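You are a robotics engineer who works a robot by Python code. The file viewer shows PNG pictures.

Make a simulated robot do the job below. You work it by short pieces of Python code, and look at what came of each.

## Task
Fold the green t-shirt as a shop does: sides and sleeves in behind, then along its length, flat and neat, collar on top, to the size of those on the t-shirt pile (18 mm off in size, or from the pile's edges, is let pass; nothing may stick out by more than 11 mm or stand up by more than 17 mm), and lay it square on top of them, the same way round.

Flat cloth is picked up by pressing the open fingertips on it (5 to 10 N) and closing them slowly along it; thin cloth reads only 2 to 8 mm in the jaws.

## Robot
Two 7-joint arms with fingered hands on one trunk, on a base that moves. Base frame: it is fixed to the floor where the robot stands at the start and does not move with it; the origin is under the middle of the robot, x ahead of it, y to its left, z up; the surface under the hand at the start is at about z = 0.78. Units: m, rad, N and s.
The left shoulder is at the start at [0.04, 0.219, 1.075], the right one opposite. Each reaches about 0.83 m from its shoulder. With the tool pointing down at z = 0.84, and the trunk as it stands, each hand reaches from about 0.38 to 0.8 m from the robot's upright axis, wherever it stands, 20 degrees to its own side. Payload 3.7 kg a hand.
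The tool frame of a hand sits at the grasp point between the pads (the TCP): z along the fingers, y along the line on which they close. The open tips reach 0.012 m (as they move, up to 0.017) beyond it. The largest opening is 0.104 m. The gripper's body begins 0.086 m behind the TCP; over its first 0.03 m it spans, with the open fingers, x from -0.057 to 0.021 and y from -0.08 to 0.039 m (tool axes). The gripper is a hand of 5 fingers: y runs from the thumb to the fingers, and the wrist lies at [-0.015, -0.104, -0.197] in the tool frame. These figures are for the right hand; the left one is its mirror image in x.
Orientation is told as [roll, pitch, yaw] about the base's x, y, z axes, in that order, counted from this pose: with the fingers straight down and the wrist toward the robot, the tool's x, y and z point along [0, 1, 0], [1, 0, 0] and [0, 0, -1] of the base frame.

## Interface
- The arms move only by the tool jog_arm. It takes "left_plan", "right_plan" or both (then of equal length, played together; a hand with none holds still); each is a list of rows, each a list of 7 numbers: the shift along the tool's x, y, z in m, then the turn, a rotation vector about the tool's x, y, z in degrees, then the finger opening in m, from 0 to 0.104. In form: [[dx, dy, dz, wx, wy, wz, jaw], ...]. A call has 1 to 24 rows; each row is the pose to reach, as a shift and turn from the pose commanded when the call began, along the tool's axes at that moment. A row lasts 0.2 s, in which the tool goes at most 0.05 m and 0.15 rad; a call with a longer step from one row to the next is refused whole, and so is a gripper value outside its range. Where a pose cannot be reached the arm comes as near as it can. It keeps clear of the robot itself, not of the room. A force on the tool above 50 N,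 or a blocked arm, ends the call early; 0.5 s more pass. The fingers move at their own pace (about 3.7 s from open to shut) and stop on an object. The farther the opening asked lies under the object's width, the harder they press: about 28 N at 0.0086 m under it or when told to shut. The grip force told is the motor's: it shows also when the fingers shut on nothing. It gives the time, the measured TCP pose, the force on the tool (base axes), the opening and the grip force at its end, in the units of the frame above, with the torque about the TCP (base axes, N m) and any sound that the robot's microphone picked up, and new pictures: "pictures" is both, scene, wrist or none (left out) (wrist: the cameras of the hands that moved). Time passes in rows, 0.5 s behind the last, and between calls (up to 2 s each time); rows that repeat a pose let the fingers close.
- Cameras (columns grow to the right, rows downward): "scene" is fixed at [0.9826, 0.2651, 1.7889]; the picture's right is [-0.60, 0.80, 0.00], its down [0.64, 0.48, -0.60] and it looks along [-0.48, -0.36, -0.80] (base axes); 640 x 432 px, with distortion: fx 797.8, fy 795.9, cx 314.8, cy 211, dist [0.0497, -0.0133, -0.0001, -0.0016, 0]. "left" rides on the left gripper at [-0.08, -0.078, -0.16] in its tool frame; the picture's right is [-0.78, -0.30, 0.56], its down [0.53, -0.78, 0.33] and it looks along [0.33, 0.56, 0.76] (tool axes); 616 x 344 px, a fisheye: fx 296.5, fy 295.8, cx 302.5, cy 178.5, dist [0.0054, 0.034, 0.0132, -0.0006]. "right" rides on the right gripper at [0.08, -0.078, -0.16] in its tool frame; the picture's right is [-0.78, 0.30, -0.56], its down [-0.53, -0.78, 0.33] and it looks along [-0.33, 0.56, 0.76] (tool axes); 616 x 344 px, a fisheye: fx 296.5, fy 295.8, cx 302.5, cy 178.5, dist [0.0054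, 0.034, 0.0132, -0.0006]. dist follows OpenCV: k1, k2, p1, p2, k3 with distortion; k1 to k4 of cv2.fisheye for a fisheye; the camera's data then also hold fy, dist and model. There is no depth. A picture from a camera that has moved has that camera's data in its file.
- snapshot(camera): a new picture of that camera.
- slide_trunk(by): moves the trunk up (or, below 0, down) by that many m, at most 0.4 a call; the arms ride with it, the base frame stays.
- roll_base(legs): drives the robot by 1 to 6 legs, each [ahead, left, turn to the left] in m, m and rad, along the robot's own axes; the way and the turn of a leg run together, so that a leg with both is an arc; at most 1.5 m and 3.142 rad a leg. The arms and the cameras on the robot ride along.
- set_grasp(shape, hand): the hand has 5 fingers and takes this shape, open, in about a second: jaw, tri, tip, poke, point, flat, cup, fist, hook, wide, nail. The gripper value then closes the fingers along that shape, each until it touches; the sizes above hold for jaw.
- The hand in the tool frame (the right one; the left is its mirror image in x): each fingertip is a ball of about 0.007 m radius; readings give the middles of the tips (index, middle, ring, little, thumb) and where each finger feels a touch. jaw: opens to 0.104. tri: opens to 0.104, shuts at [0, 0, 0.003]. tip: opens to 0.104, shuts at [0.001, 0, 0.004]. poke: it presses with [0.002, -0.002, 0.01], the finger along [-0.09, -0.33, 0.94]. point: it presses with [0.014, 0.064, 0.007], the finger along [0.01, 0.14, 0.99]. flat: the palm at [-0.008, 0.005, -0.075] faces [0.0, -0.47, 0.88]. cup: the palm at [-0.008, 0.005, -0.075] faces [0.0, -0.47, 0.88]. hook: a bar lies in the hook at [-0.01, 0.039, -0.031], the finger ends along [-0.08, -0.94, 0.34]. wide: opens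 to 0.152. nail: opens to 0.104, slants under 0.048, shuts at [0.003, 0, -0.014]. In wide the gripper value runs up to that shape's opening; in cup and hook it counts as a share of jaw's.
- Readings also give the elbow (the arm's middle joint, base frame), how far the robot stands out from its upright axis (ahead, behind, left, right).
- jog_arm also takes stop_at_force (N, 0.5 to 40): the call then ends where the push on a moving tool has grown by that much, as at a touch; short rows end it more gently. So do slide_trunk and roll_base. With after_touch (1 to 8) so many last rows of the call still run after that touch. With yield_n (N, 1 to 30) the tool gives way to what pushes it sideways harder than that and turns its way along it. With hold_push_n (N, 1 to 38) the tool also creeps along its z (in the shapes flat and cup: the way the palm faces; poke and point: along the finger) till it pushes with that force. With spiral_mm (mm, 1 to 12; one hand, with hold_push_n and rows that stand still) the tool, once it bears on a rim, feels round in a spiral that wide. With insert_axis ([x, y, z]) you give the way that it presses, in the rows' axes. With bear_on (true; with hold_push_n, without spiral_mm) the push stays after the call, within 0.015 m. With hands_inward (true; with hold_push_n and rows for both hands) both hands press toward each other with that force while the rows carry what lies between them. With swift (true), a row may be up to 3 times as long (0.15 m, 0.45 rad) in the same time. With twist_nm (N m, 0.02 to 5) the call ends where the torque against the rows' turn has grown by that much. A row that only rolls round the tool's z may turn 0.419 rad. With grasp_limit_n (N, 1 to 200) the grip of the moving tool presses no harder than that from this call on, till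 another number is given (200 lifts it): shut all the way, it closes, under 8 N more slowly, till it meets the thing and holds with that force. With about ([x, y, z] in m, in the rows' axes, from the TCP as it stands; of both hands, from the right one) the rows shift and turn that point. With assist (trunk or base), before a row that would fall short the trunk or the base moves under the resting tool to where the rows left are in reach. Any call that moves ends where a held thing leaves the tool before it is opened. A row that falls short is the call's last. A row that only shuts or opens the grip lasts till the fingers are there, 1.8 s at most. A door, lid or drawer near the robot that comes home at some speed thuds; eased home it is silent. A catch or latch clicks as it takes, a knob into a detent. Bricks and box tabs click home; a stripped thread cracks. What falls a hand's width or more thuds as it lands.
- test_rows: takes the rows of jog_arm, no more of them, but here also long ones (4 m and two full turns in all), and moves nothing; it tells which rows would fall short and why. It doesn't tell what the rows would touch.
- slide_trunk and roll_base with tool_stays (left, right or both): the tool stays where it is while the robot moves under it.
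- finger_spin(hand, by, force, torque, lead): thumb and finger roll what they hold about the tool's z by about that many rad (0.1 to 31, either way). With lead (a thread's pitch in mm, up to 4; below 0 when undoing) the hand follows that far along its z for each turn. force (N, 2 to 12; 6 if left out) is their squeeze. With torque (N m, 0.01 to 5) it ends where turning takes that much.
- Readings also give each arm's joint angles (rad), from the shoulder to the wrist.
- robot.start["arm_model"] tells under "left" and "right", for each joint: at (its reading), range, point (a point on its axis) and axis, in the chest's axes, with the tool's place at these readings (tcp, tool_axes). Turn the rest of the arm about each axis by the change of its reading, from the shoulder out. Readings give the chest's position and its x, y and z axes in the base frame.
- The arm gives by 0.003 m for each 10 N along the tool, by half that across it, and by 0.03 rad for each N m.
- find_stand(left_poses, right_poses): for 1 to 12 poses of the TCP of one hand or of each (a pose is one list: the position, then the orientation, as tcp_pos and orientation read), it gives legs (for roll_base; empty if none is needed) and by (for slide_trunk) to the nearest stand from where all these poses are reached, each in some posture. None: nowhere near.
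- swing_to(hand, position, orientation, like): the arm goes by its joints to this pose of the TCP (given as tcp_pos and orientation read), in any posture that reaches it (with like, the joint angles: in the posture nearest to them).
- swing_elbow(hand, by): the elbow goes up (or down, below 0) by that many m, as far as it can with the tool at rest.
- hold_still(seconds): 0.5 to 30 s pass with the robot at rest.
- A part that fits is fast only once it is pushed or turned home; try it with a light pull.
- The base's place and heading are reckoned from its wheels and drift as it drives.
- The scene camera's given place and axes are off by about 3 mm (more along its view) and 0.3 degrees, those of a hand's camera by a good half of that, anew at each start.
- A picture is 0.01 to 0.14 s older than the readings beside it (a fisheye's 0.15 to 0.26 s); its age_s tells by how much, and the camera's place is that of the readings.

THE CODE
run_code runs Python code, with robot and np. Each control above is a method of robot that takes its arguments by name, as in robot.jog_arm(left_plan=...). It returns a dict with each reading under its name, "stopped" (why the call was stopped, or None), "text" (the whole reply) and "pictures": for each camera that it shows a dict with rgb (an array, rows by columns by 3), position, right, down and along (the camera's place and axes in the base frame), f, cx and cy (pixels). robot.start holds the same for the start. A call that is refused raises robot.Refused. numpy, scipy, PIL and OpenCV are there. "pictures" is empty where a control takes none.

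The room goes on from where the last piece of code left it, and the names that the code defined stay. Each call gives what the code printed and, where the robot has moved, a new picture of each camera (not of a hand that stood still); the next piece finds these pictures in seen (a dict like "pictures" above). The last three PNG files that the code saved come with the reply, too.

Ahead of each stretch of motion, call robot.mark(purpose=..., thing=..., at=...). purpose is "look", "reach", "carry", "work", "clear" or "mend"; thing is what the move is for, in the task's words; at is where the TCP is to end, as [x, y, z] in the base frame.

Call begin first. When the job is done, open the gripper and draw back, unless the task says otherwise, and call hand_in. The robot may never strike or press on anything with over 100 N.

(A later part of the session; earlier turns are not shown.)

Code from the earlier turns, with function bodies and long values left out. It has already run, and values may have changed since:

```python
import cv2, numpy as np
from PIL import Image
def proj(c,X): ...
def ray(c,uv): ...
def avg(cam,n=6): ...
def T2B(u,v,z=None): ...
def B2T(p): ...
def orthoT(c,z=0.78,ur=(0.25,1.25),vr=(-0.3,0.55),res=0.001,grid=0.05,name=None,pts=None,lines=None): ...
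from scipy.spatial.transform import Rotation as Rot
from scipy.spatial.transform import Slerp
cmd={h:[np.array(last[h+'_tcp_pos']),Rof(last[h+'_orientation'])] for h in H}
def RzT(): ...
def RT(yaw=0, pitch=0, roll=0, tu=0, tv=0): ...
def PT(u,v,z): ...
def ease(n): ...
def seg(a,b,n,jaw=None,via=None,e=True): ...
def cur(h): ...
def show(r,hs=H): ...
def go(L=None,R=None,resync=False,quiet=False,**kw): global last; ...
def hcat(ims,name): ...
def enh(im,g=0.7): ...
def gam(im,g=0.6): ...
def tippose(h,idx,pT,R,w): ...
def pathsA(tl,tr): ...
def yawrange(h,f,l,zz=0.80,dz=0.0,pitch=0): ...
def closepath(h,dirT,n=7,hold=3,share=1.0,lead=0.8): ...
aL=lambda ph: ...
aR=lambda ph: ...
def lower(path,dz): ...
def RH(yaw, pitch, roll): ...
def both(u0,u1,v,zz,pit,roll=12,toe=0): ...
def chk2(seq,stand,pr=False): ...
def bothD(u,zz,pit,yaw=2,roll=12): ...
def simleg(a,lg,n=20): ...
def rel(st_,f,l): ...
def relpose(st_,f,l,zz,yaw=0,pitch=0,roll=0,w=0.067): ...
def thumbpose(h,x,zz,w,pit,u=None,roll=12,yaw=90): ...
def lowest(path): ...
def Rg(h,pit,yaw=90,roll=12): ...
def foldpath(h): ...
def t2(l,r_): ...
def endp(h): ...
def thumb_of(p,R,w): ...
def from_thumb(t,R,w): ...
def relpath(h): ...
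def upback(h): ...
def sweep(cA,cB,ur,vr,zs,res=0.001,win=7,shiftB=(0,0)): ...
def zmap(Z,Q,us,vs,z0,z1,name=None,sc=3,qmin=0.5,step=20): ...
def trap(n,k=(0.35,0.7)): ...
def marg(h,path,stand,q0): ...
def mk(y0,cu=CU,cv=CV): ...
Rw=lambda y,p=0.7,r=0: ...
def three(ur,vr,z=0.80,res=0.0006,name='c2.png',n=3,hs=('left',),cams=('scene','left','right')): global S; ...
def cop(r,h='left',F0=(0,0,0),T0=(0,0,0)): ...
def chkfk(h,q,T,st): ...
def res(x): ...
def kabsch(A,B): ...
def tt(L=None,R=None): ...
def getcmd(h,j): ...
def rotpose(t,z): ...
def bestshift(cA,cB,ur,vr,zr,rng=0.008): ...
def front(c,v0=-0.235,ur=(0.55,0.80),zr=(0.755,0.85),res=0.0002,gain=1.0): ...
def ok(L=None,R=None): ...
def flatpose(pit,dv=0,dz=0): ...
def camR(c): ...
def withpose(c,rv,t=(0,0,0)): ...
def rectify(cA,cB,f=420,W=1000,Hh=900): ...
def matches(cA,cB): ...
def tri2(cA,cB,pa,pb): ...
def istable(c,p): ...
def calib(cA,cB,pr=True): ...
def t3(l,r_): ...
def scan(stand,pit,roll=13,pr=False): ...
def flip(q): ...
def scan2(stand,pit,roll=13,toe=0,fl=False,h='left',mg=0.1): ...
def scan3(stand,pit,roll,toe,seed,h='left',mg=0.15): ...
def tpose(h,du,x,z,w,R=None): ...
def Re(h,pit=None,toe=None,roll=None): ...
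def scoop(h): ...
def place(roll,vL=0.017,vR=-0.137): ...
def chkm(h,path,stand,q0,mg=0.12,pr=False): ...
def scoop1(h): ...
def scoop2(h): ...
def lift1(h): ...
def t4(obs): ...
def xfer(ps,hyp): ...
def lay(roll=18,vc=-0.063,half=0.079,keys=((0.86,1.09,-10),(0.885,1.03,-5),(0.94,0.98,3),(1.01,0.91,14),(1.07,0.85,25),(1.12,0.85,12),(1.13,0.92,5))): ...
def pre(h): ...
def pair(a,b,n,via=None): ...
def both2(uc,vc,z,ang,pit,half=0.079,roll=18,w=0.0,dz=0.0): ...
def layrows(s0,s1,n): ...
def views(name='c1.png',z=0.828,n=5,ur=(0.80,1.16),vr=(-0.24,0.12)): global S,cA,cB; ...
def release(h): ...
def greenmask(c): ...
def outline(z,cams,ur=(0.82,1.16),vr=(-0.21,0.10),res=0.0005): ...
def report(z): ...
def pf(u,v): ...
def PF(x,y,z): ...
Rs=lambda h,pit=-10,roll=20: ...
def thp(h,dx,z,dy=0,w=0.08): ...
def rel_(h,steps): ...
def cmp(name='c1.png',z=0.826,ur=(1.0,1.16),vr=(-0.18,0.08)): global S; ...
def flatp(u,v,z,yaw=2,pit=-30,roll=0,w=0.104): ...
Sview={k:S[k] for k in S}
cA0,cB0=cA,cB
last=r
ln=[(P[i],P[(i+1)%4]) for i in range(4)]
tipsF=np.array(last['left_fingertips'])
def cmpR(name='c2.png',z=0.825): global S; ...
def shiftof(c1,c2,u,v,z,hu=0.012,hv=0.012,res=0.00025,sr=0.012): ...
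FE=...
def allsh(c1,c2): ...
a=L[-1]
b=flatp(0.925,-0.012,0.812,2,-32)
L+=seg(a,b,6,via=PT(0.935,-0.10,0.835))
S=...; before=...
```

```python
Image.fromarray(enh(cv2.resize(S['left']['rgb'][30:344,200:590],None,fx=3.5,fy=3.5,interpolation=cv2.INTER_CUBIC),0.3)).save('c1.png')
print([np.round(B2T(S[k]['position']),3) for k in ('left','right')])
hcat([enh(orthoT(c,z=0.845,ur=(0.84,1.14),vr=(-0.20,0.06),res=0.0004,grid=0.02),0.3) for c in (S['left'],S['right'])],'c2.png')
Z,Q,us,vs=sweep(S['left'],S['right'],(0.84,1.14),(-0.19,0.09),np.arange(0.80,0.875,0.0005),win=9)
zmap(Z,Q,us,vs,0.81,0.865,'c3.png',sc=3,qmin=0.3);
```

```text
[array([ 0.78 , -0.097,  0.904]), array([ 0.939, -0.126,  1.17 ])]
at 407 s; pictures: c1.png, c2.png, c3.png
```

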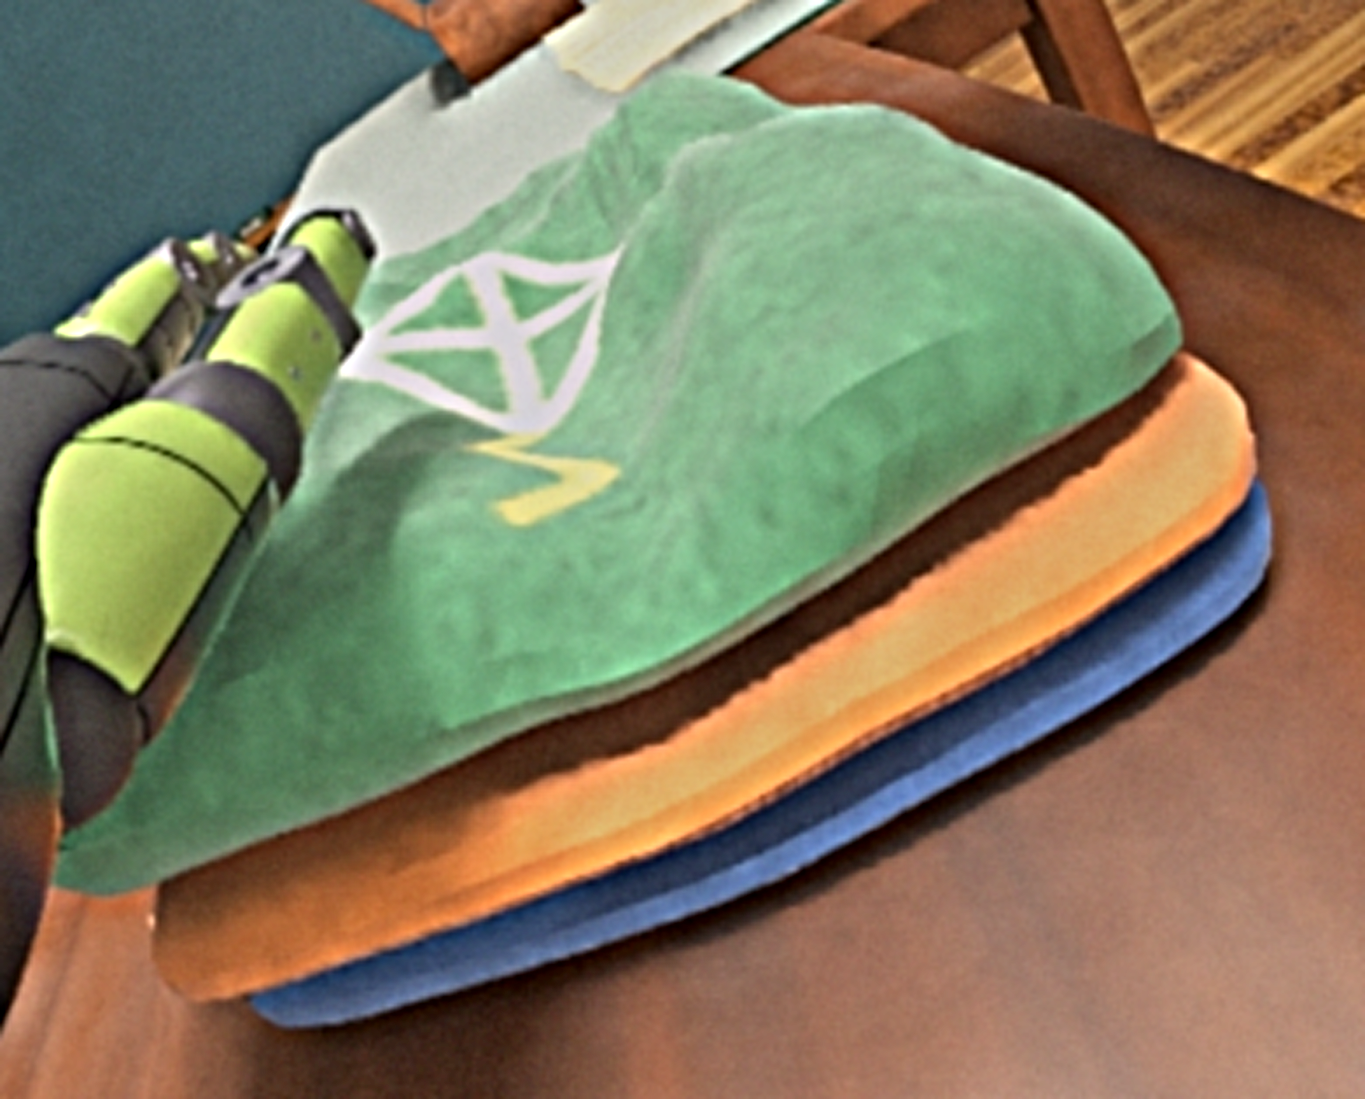

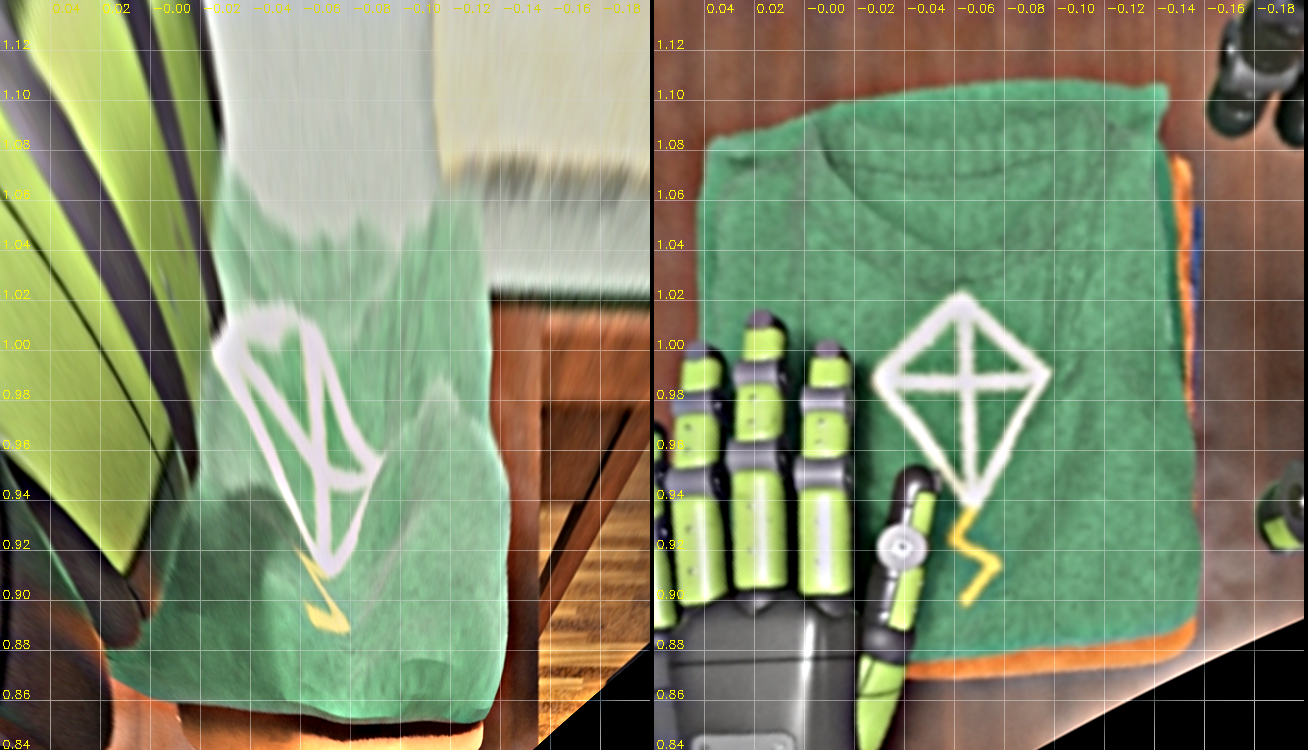

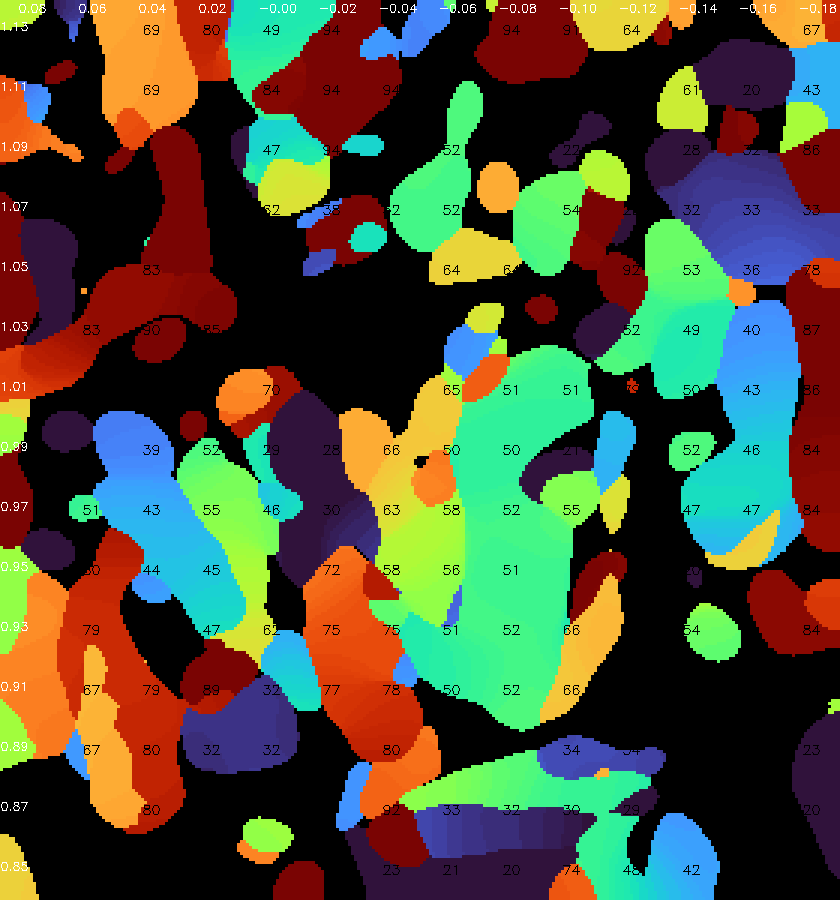

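```python
r=robot.hold_still(seconds=0.5) if False else None
L=[flatp(0.925,-0.014,z,2,-32) for z in (0.806,0.797,0.787,0.778,0.770)]
F0=np.array(last['left_force']); T0=np.array(last['left_wrist_torque'])
if ok(L):
    r=go(L,None,quiet=True)
    L=[flatp(0.925,-0.014,z,2,-32) for z in np.arange(0.766,0.7395,-0.003)]
    if ok(L):
        r=go(L,None,stop_at_force=9)
        print(F0,cop(r,'left',F0,T0))
        S={k:avg(k,3) for k in ['left','right','scene']}
        hcat([enh(orthoT(c,z=0.83,ur=(0.82,1.16),vr=(-0.22,0.10),res=0.0006,grid=0.02,lines=ln),0.3) for c in (cB0,S['right'],S['scene'])],'c2.png')
        Image.fromarray(enh(cv2.resize(S['left']['rgb'][30:344,200:590],None,fx=3.5,fy=3.5,interpolation=cv2.INTER_CUBIC),0.3)).save('c1.png')
```

```text
t 410.7 stopped stopped in row 9 (left hand): the force on the tool changed by as much as was asked; the commanded pose now lies on the row's line, as far along as the tool got
left T [ 0.9242 -0.0143  0.7535] cmdT [ 0.9242 -0.0143  0.7535] rpyT [ -0.5 -32.    2.5] F [0.4, 0.4, 5.3] w 0.0959 gf 0.2
   tipsT [[0.9934, -0.0225, 0.825], [1.0036, 0.001, 0.8263], [0.9924, 0.0217, 0.8302], [0.9488, -0.0539, 0.8229]] q [0.956, 0.881, -1.36, 1.382, 0.258, -0.066, 1.014]
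right T [ 0.9868 -0.1616  0.9838] cmdT [ 0.9873 -0.1614  0.9836] rpyT [14.3  9.6  2.2] F [0.8, 0.3, -0.8] w 0.0843 gf 0.0
   tipsT [[1.034, -0.1522, 0.9735], [1.0353, -0.1698, 0.9687], [1.0352, -0.1867, 0.9686], [0.937, -0.1628, 0.989]] q [1.813, -0.073, -1.662, 0.887, 1.375, -1.368, 1.539]
[ 0.9  0.4 -0.2] [-0.016  0.011  0.007]
at 411 s; pictures: scene, left, c2.png, c1.png
```

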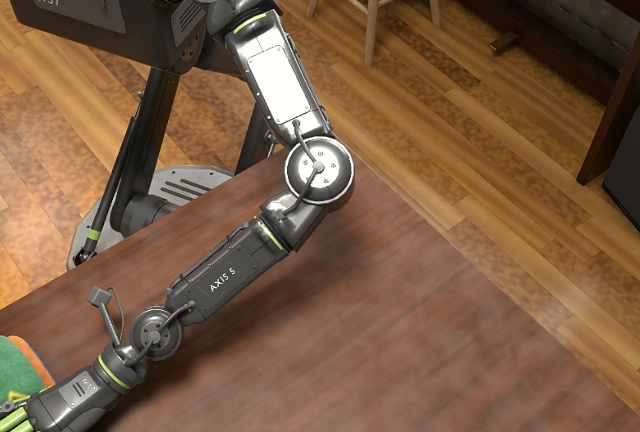

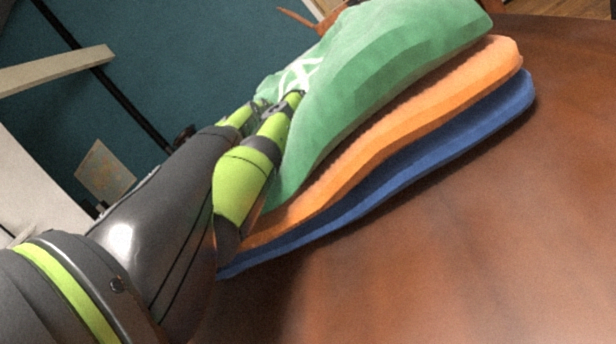

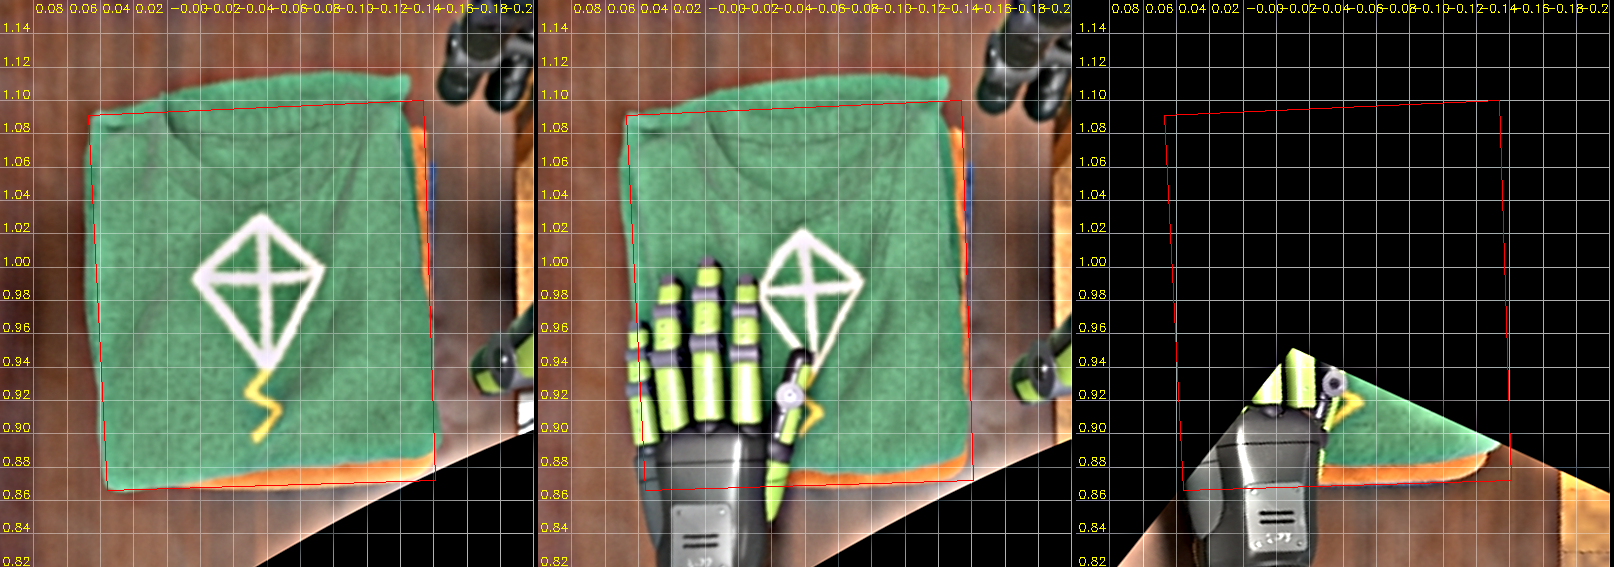

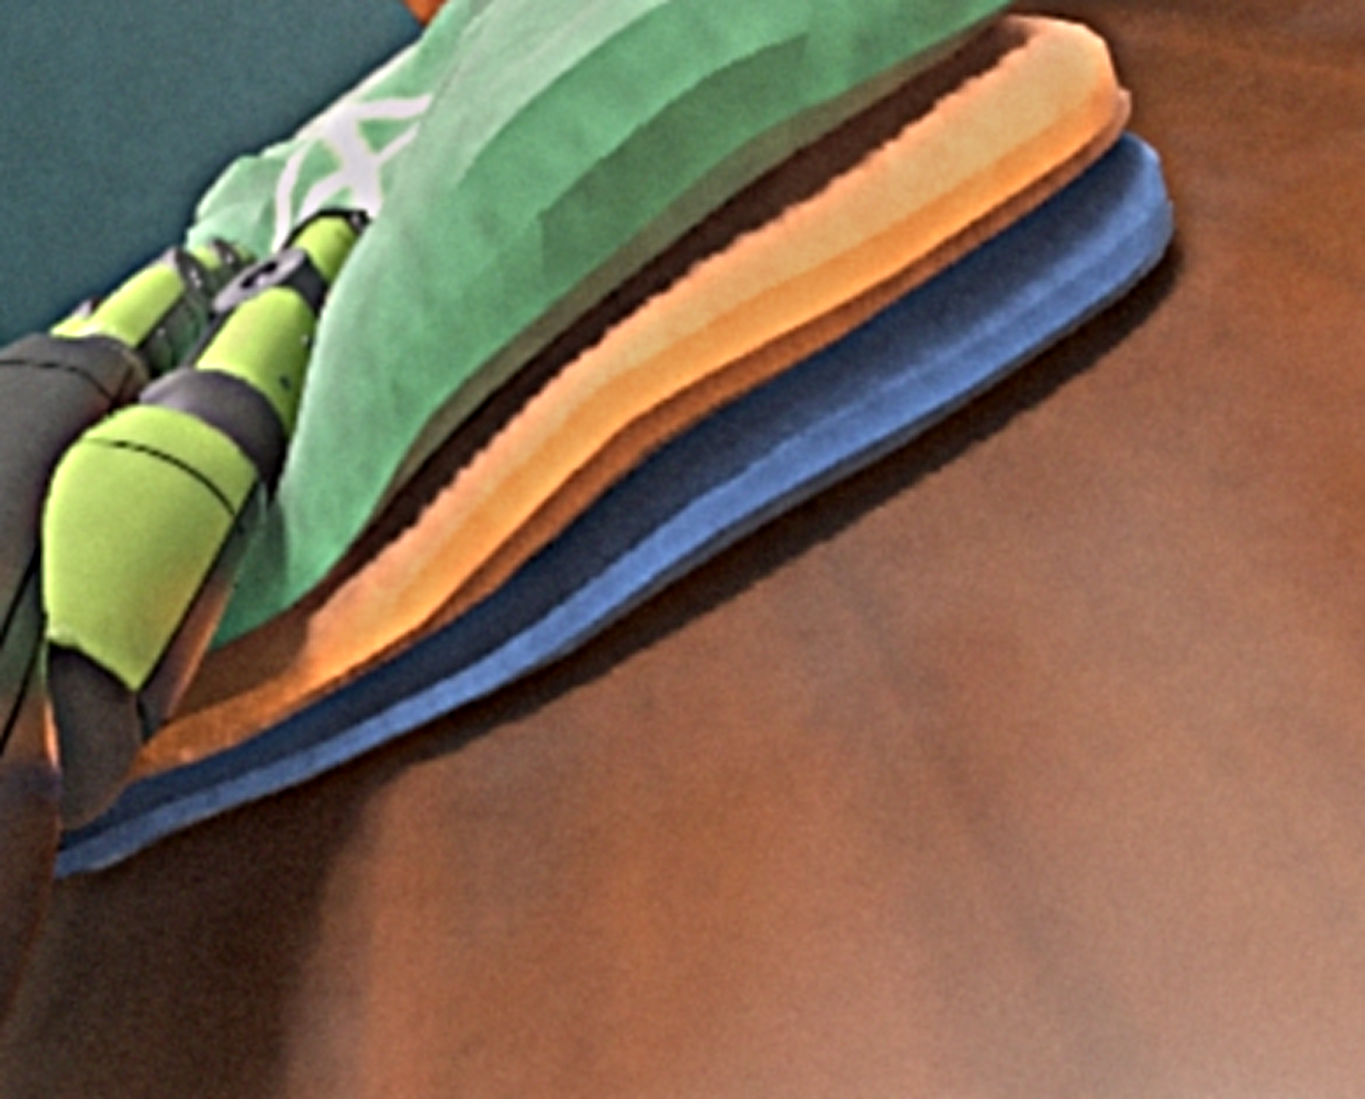

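```python
pc,Rc=getcmd('left',0.104); cmd['left']=[pc,Rc]
p0=cur('left')
L=[(p0[0]+np.array([0,0,d]),p0[1],0.104) for d in (-0.003,-0.004,-0.004,0.0,0.01,0.028,0.05)]
b=flatp(0.83,-0.10,0.868,2,-40)
L+=seg(L[-1],b,6,via=PT(0.90,-0.035,0.85))
for p,R,w in L[-7:]:
    t=B2T(p+tipsF@R.T); print(np.round(B2T(p),3),'min tip z',round(t[:,2].min(),3),'wrist',np.round(B2T(p+R@np.array([0.015,-0.104,-0.197])),3))
print(ok(L))
```

```text
every row is in reach
left fingertips at [ 0.9214 -0.0155  0.7518] [ -1.4 -29.1   2.9]
[ 0.921 -0.015  0.802] min tip z 0.863 wrist [ 0.734 -0.005  0.923]
[ 0.916 -0.021  0.813] min tip z 0.876 wrist [ 0.726 -0.011  0.93 ]
[ 0.904 -0.031  0.828] min tip z 0.893 wrist [ 0.711 -0.022  0.938]
[ 0.888 -0.046  0.842] min tip z 0.909 wrist [ 0.69  -0.038  0.946]
[ 0.867 -0.065  0.855] min tip z 0.923 wrist [ 0.666 -0.057  0.95 ]
[ 0.846 -0.085  0.863] min tip z 0.932 wrist [ 0.641 -0.077  0.952]
[ 0.83  -0.1    0.868] min tip z 0.937 wrist [ 0.623 -0.092  0.952]
True
at 411 s; pictures: scene
```

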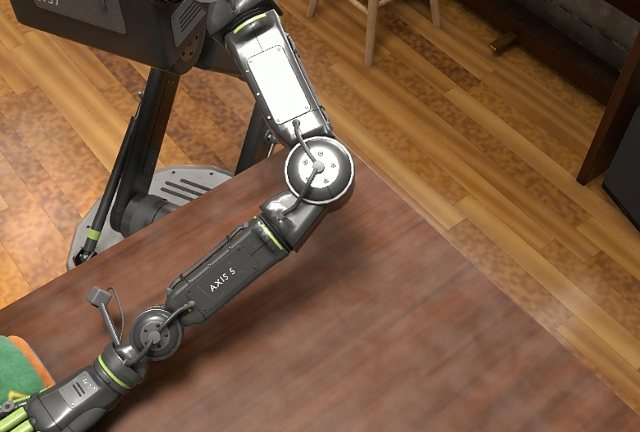

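```python
cmd['left']=[PT(0.9248,-0.0143,0.7525),RT(yaw=2.4,pitch=-31.2,roll=-0.3)]
p0=cur('left')
L=[(p0[0]+np.array([0,0,d]),p0[1],0.104) for d in (-0.003,-0.004,-0.004,0.0,0.01,0.028,0.05)]
b=flatp(0.83,-0.11,0.868,2,-44)
L+=seg(L[-1],b,6,via=PT(0.90,-0.035,0.85))
if ok(L):
    r=go(L,None,quiet=True)
    robot.mark(purpose='reach',thing='green t-shirt: fold end, to pull it square with the pile',at=list(map(float,PT(0.90,-0.11,0.83))))
    r=robot.set_grasp(shape='jaw',hand='left'); last=r; show(r)
    pc,Rc=getcmd('left',0.104)
    S={k:avg(k,4) for k in ['left','right','scene']}
    hcat([enh(orthoT(c,z=0.83,ur=(0.82,1.16),vr=(-0.22,0.10),res=0.0006,grid=0.02,lines=ln),0.3) for c in (cB0,S['right'],S['scene'])],'c2.png')
    Image.fromarray(cv2.resize(S['left']['rgb'],None,fx=2.5,fy=2.5,interpolation=cv2.INTER_CUBIC)).save('c1.png')
```

```text
t 414.9 stopped None
left T [ 0.8296 -0.1102  0.8654] cmdT [ 0.83  -0.11   0.868] rpyT [ -0.  -44.1   2.1] F [1.0, 0.6, 0.4] w 0.1001 gf 0.1
   tipsT [[0.8734, -0.114, 0.9029], [0.876, -0.0977, 0.9059], [0.8716, -0.08, 0.9089], [0.7952, -0.1196, 0.8255]] q [0.417, 1.147, -0.791, 2.131, -0.23, -0.377, 1.346]
right T [ 0.987  -0.1613  0.9838] cmdT [ 0.9873 -0.1614  0.9836] rpyT [14.3  9.5  2.2] F [0.8, 0.3, -0.8] w 0.0843 gf 0.1
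   tipsT [[1.0342, -0.1519, 0.9735], [1.0355, -0.1695, 0.9687], [1.0353, -0.1864, 0.9687], [0.9372, -0.1625, 0.989]] q [1.813, -0.072, -1.662, 0.885, 1.375, -1.368, 1.539]
every row is in reach
left fingertips at [ 0.8295 -0.1097  0.8664] [  0.4 -43.9   1.4]
at 415 s; pictures: scene, left, c2.png, c1.png
```

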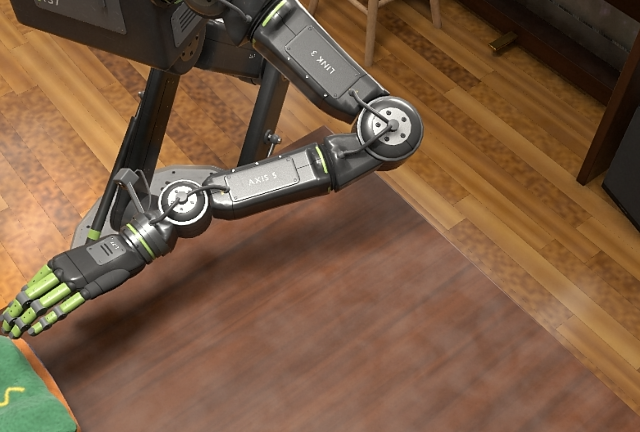

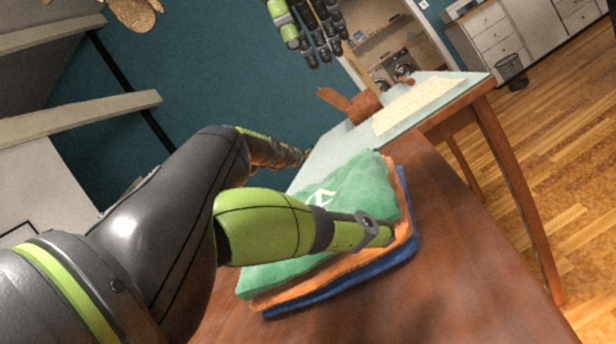

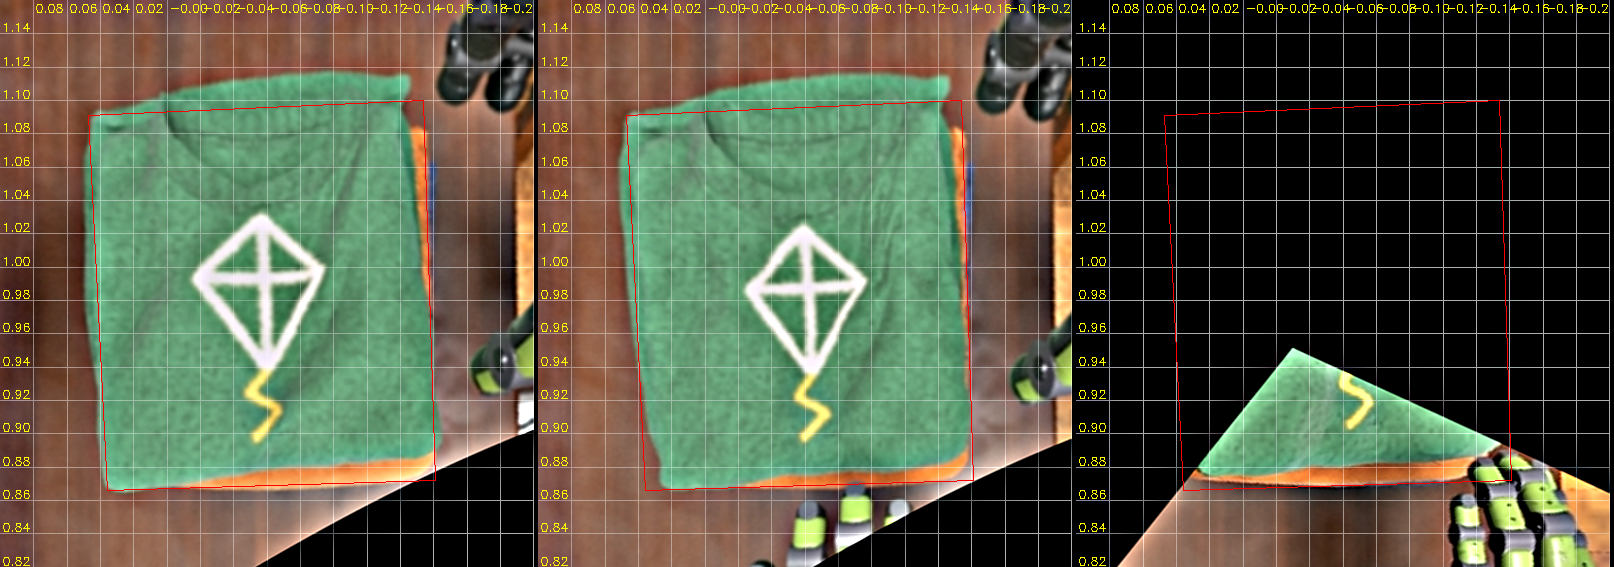

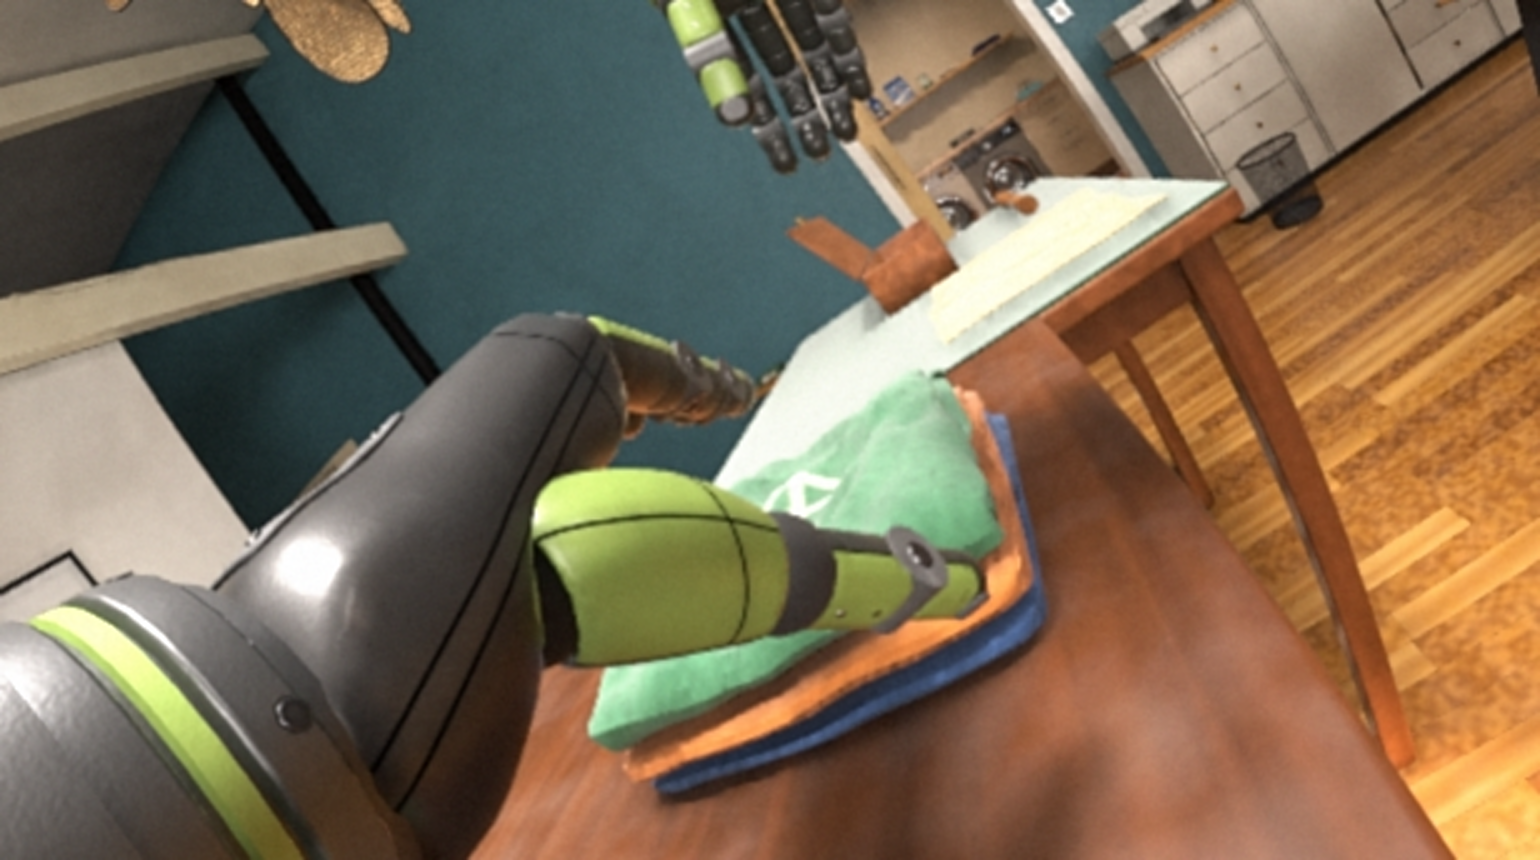

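```python
cmd['left']=[PT(0.8296,-0.110,0.8664),RT(yaw=2,pitch=-44,roll=0)]
RP=RT(yaw=2,pitch=-48,roll=0)
def tq(u,v,z,w): return (from_thumb(PT(u,v,z),RP,w),RP,w)
a=cur('left'); ws=np.linspace(0.098,0.060,8)
t0_=thumb_of(a[0],a[1],0.104); t1_=PT(0.858,-0.103,0.824); SLp=Slerp([0,1],Rot.from_matrix([a[1],RP]))
L=[]
for t,w in zip(ease(8),ws):
    R_=SLp(t).as_matrix(); L.append((from_thumb(t0_*(1-t)+t1_*t,R_,w+0.003*(1-t)),R_,w))
L.append(L[-1])
print(np.round(B2T(L[-1][0]),3),'wrist',np.round(B2T(L[-1][0]+RP@np.array([0.015,-0.104,-0.197])),3))
if ok(L):
    r=go(L,None)
    S={k:avg(k,4) for k in ['left','right','scene']}
    hcat([enh(orthoT(c,z=0.825,ur=(0.82,0.98),vr=(-0.20,0.06),res=0.0004,grid=0.02),0.3) for c in (S['right'],S['scene'])],'c2.png')
    Image.fromarray(enh(cv2.resize(S['left']['rgb'][120:344,200:480],None,fx=4.5,fy=4.5,interpolation=cv2.INTER_CUBIC),0.3)).save('c1.png')
```

```text
[ 0.881 -0.102  0.854] wrist [ 0.664 -0.095  0.908]
t 417.2 stopped None
left T [ 0.8807 -0.1023  0.8535] cmdT [ 0.8808 -0.1022  0.8539] rpyT [  0.2 -47.8   1.9] F [0.9, 0.6, 0.0] w 0.0577 gf 0.0
   tipsT [[0.9082, -0.1078, 0.8785], [0.9078, -0.0905, 0.8782], [0.9058, -0.0734, 0.8821], [0.8605, -0.103, 0.8263]] q [0.469, 0.962, -0.794, 1.939, -0.284, -0.298, 1.293]
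right T [ 0.987  -0.1613  0.9839] cmdT [ 0.9873 -0.1614  0.9836] rpyT [14.3  9.5  2.2] F [0.7, 0.0, -0.6] w 0.0843 gf 0.1
   tipsT [[1.0342, -0.1519, 0.9736], [1.0355, -0.1695, 0.9688], [1.0353, -0.1864, 0.9688], [0.9372, -0.1625, 0.9891]] q [1.813, -0.072, -1.662, 0.887, 1.375, -1.368, 1.539]
at 417 s; pictures: scene, left, c2.png, c1.png
```

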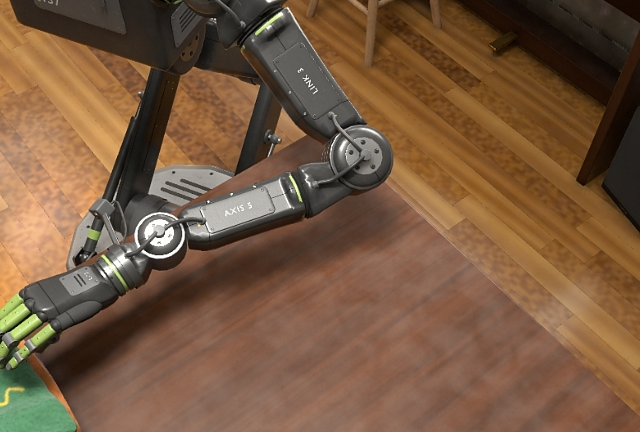

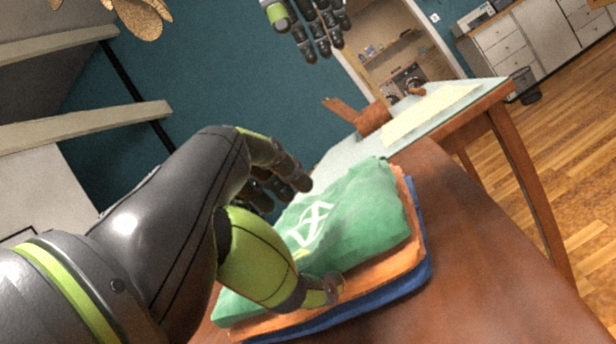

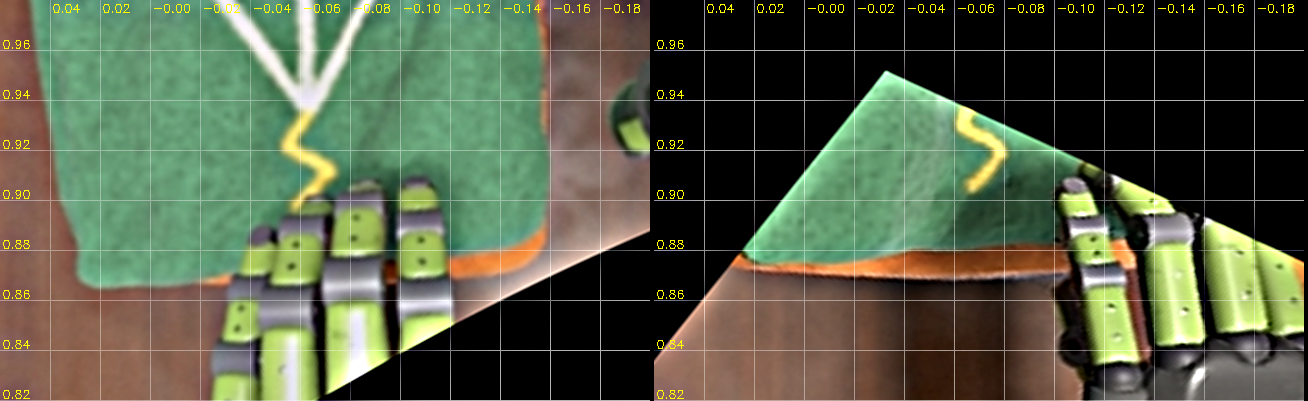

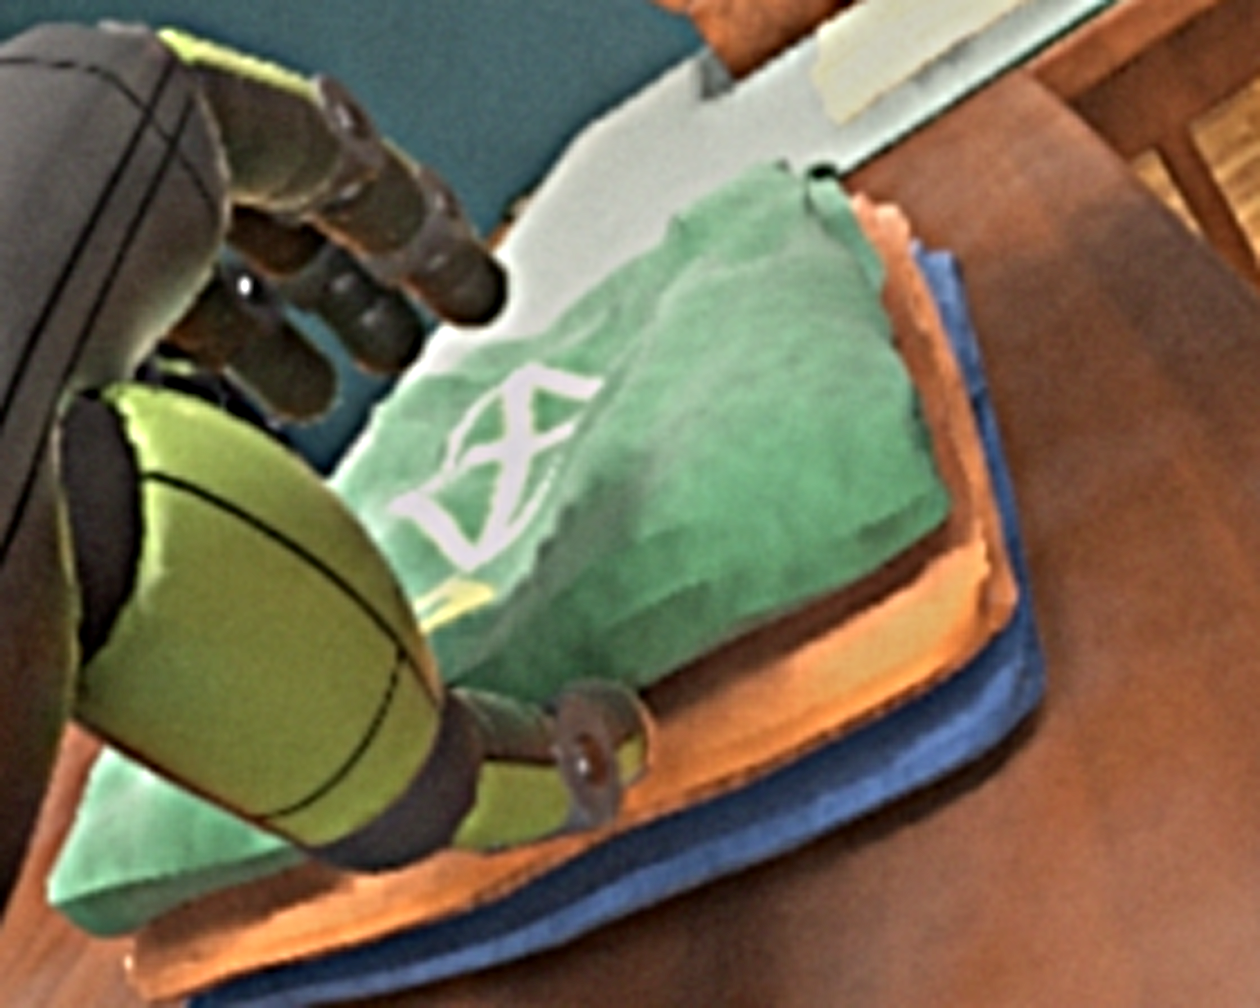

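```python
c=S['left']; cp=B2T(np.array(c['position'])); print(np.round(cp,3))
def rayT(c,x,y):
    d=np.array(ray(c,(x,y))).reshape(-1)[-3:]; return B2T(d)
for nm,(x,y) in {'green top of roll':(730,560),'green lower edge':(720,648),'shadow edge':(750,670),'orange nose':(760,745),'orange bottom':(765,775),'blue nose':(800,810),'blue bottom':(815,835)}.items():
    d=rayT(c,200+x/4.5,120+y/4.5)
    print(nm,[tuple(np.round(cp+d*(u-cp[0])/d[0],3)) for u in (0.865,0.87,0.88,0.89,0.90)])
print('thumb px',(proj(c,PT(0.8605,-0.103,0.8263))-[200,120])*4.5)
```

```text
[ 0.714 -0.188  0.903]
green top of roll [(0.865, -0.133, 0.835), (0.87, -0.131, 0.833), (0.88, -0.127, 0.829), (0.89, -0.124, 0.824), (0.9, -0.12, 0.82)]
green lower edge [(0.865, -0.124, 0.825), (0.87, -0.122, 0.822), (0.88, -0.118, 0.817), (0.89, -0.114, 0.812), (0.9, -0.11, 0.806)]
shadow edge [(0.865, -0.126, 0.82), (0.87, -0.124, 0.817), (0.88, -0.12, 0.811), (0.89, -0.116, 0.806), (0.9, -0.112, 0.8)]
orange nose [(0.865, -0.12, 0.808), (0.87, -0.118, 0.805), (0.88, -0.114, 0.798), (0.89, -0.109, 0.792), (0.9, -0.105, 0.786)]
orange bottom [(0.865, -0.118, 0.803), (0.87, -0.116, 0.8), (0.88, -0.111, 0.793), (0.89, -0.107, 0.786), (0.9, -0.102, 0.78)]
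blue nose [(0.865, -0.119, 0.795), (0.87, -0.117, 0.791), (0.88, -0.112, 0.784), (0.89, -0.108, 0.777), (0.9, -0.103, 0.77)]
blue bottom [(0.865, -0.119, 0.789), (0.87, -0.116, 0.786), (0.88, -0.112, 0.778), (0.89, -0.107, 0.771), (0.9, -0.102, 0.763)]
thumb px [578.56845028 722.18201902]
at 417 s; pictures: none, as the robot has not moved
```

```python
def tq(u,v,z,w,pit=-53,wa=None):
    R_=RT(yaw=2,pitch=pit,roll=0); return (from_thumb(PT(u,v,z),R_,(w if wa is None else wa)-0.004),R_,w)
L=[tq(0.862,-0.103,0.822,0.056,-49.5),tq(0.866,-0.103,0.8175,0.052,-51.5),tq(0.872,-0.103,0.8155,0.048),tq(0.879,-0.103,0.8148,0.046),tq(0.886,-0.103,0.8148,0.046),tq(0.892,-0.103,0.8160,0.046),tq(0.897,-0.103,0.8180,0.046),tq(0.899,-0.103,0.8195,0.046)]
print('wrist',np.round(B2T(L[3][0]+L[3][1]@np.array([0.015,-0.104,-0.197])),3),'cam',np.round(B2T(L[3][0]+L[3][1]@np.array([-0.08,-0.078,-0.16])),3))
before={k:S[k] for k in S}
if ok(L):
    r=go(L,None,stop_at_force=6)
    S={k:avg(k,4) for k in ['left','right','scene']}
    hcat([enh(orthoT(c,z=0.825,ur=(0.82,0.98),vr=(-0.20,0.06),res=0.0004,grid=0.02),0.3) for c in (S['right'],S['scene'])],'c2.png')
    Image.fromarray(enh(cv2.resize(S['left']['rgb'][120:344,200:480],None,fx=4.5,fy=4.5,interpolation=cv2.INTER_CUBIC),0.3)).save('c1.png')
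```

```text
wrist [ 0.673 -0.095  0.875] cam [ 0.722 -0.189  0.873]
t 419.6 stopped None
left T [ 0.9135 -0.1021  0.843 ] cmdT [ 0.9137 -0.1025  0.8441] rpyT [ -0.1 -53.    2.1] F [0.8, 0.6, 0.4] w 0.0458 gf 0.0
   tipsT [[0.935, -0.1079, 0.8657], [0.9344, -0.0906, 0.8651], [0.9307, -0.0733, 0.8665], [0.8975, -0.1024, 0.8158]] q [0.401, 0.775, -0.674, 1.791, -0.442, -0.18, 1.292]
right T [ 0.9869 -0.1614  0.9839] cmdT [ 0.9873 -0.1614  0.9836] rpyT [14.3  9.5  2.2] F [0.8, -0.1, -0.8] w 0.0843 gf 0.1
   tipsT [[1.0341, -0.152, 0.9736], [1.0354, -0.1695, 0.9688], [1.0352, -0.1864, 0.9688], [0.9371, -0.1626, 0.9891]] q [1.813, -0.073, -1.662, 0.887, 1.375, -1.37, 1.539]
at 420 s; pictures: scene, left, c2.png, c1.png
```

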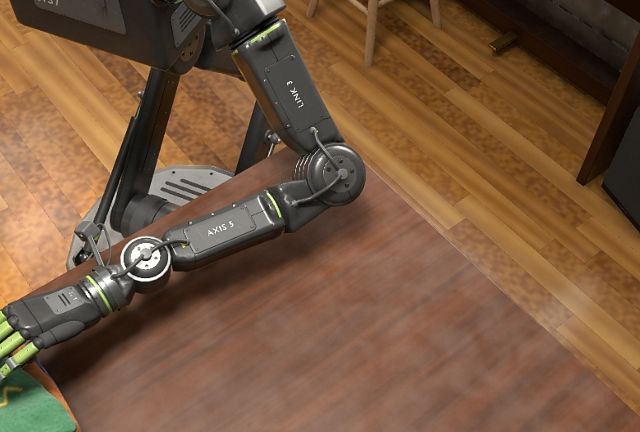

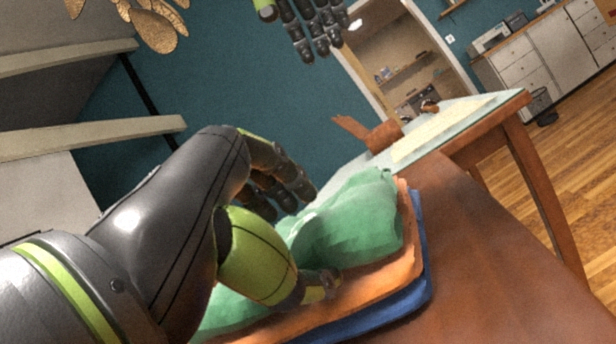

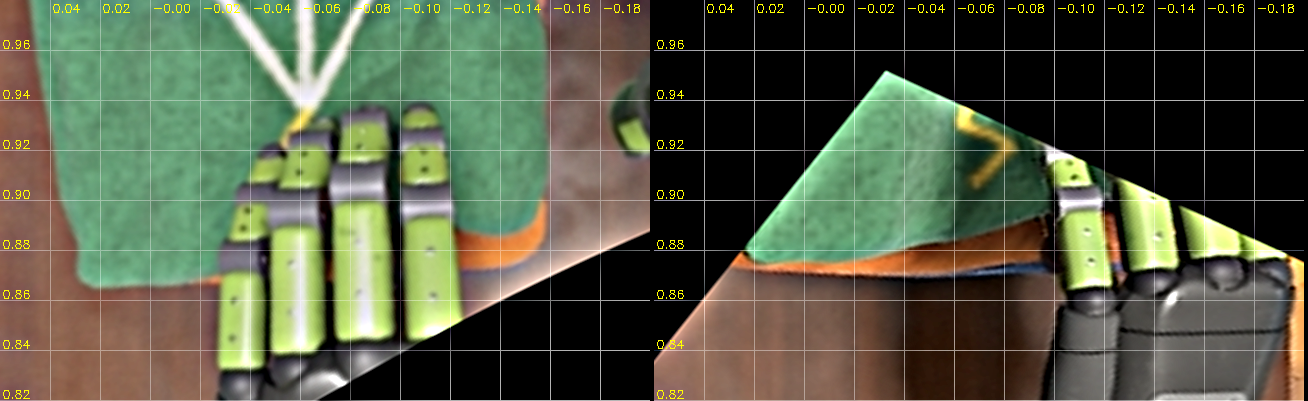

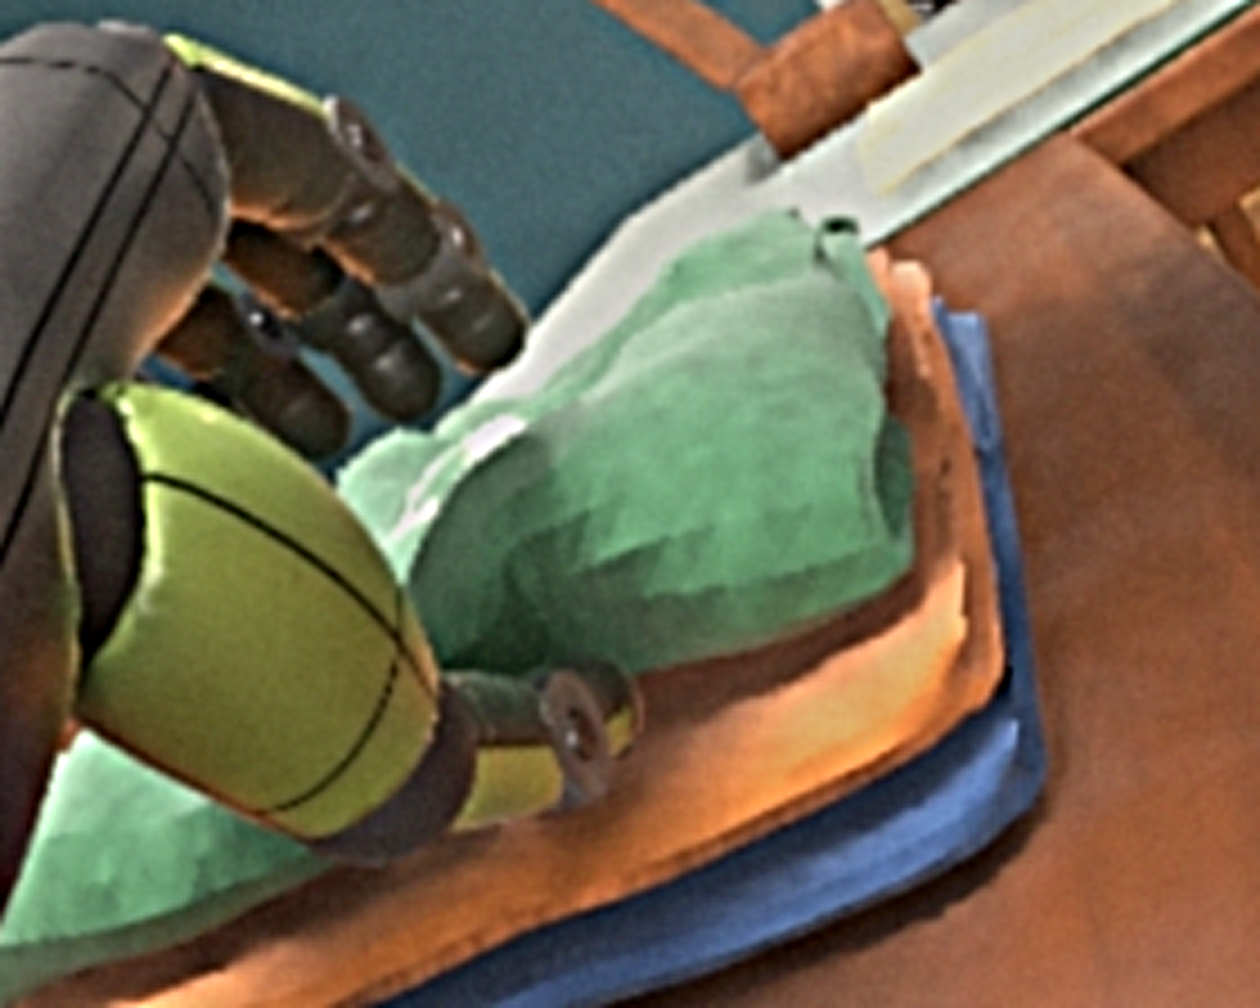

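```python
allsh(before['right'],S['right'])
a=np.hstack([enh(orthoT(D['right'],z=0.825,ur=(0.84,1.14),vr=(-0.19,0.08),res=0.0004,grid=0.02),0.3) for D in (before,S)])
Image.fromarray(a).save('c2.png')
c=avg('left',12)
im=c['rgb'][200:330,270:430].astype(np.float32); im=np.clip((im/255)**0.6*255,0,255).astype(np.uint8)
Image.fromarray(enh(cv2.resize(im,None,fx=8,fy=8,interpolation=cv2.INTER_CUBIC),0.3)).save('c1.png')
```

```text
kite top (0.8, 0.3, 1.0)
kite left (0.5, 0.0, 0.99)
collar R (0.5, 0.3, 0.92)
collar L (0.0, 0.3, 0.97)
hem mid (0.3, 0.0, 1.0)
hem R corner (0.0, 0.3, 1.0)
hem L corner (0.0, 0.0, 1.0)
orange far R (0.0, 0.0, 1.0)
fold L corner (0.0, 0.0, 1.0)
fold mid (12.0, 2.0, 0.49)
at 420 s; pictures: c2.png, c1.png
```

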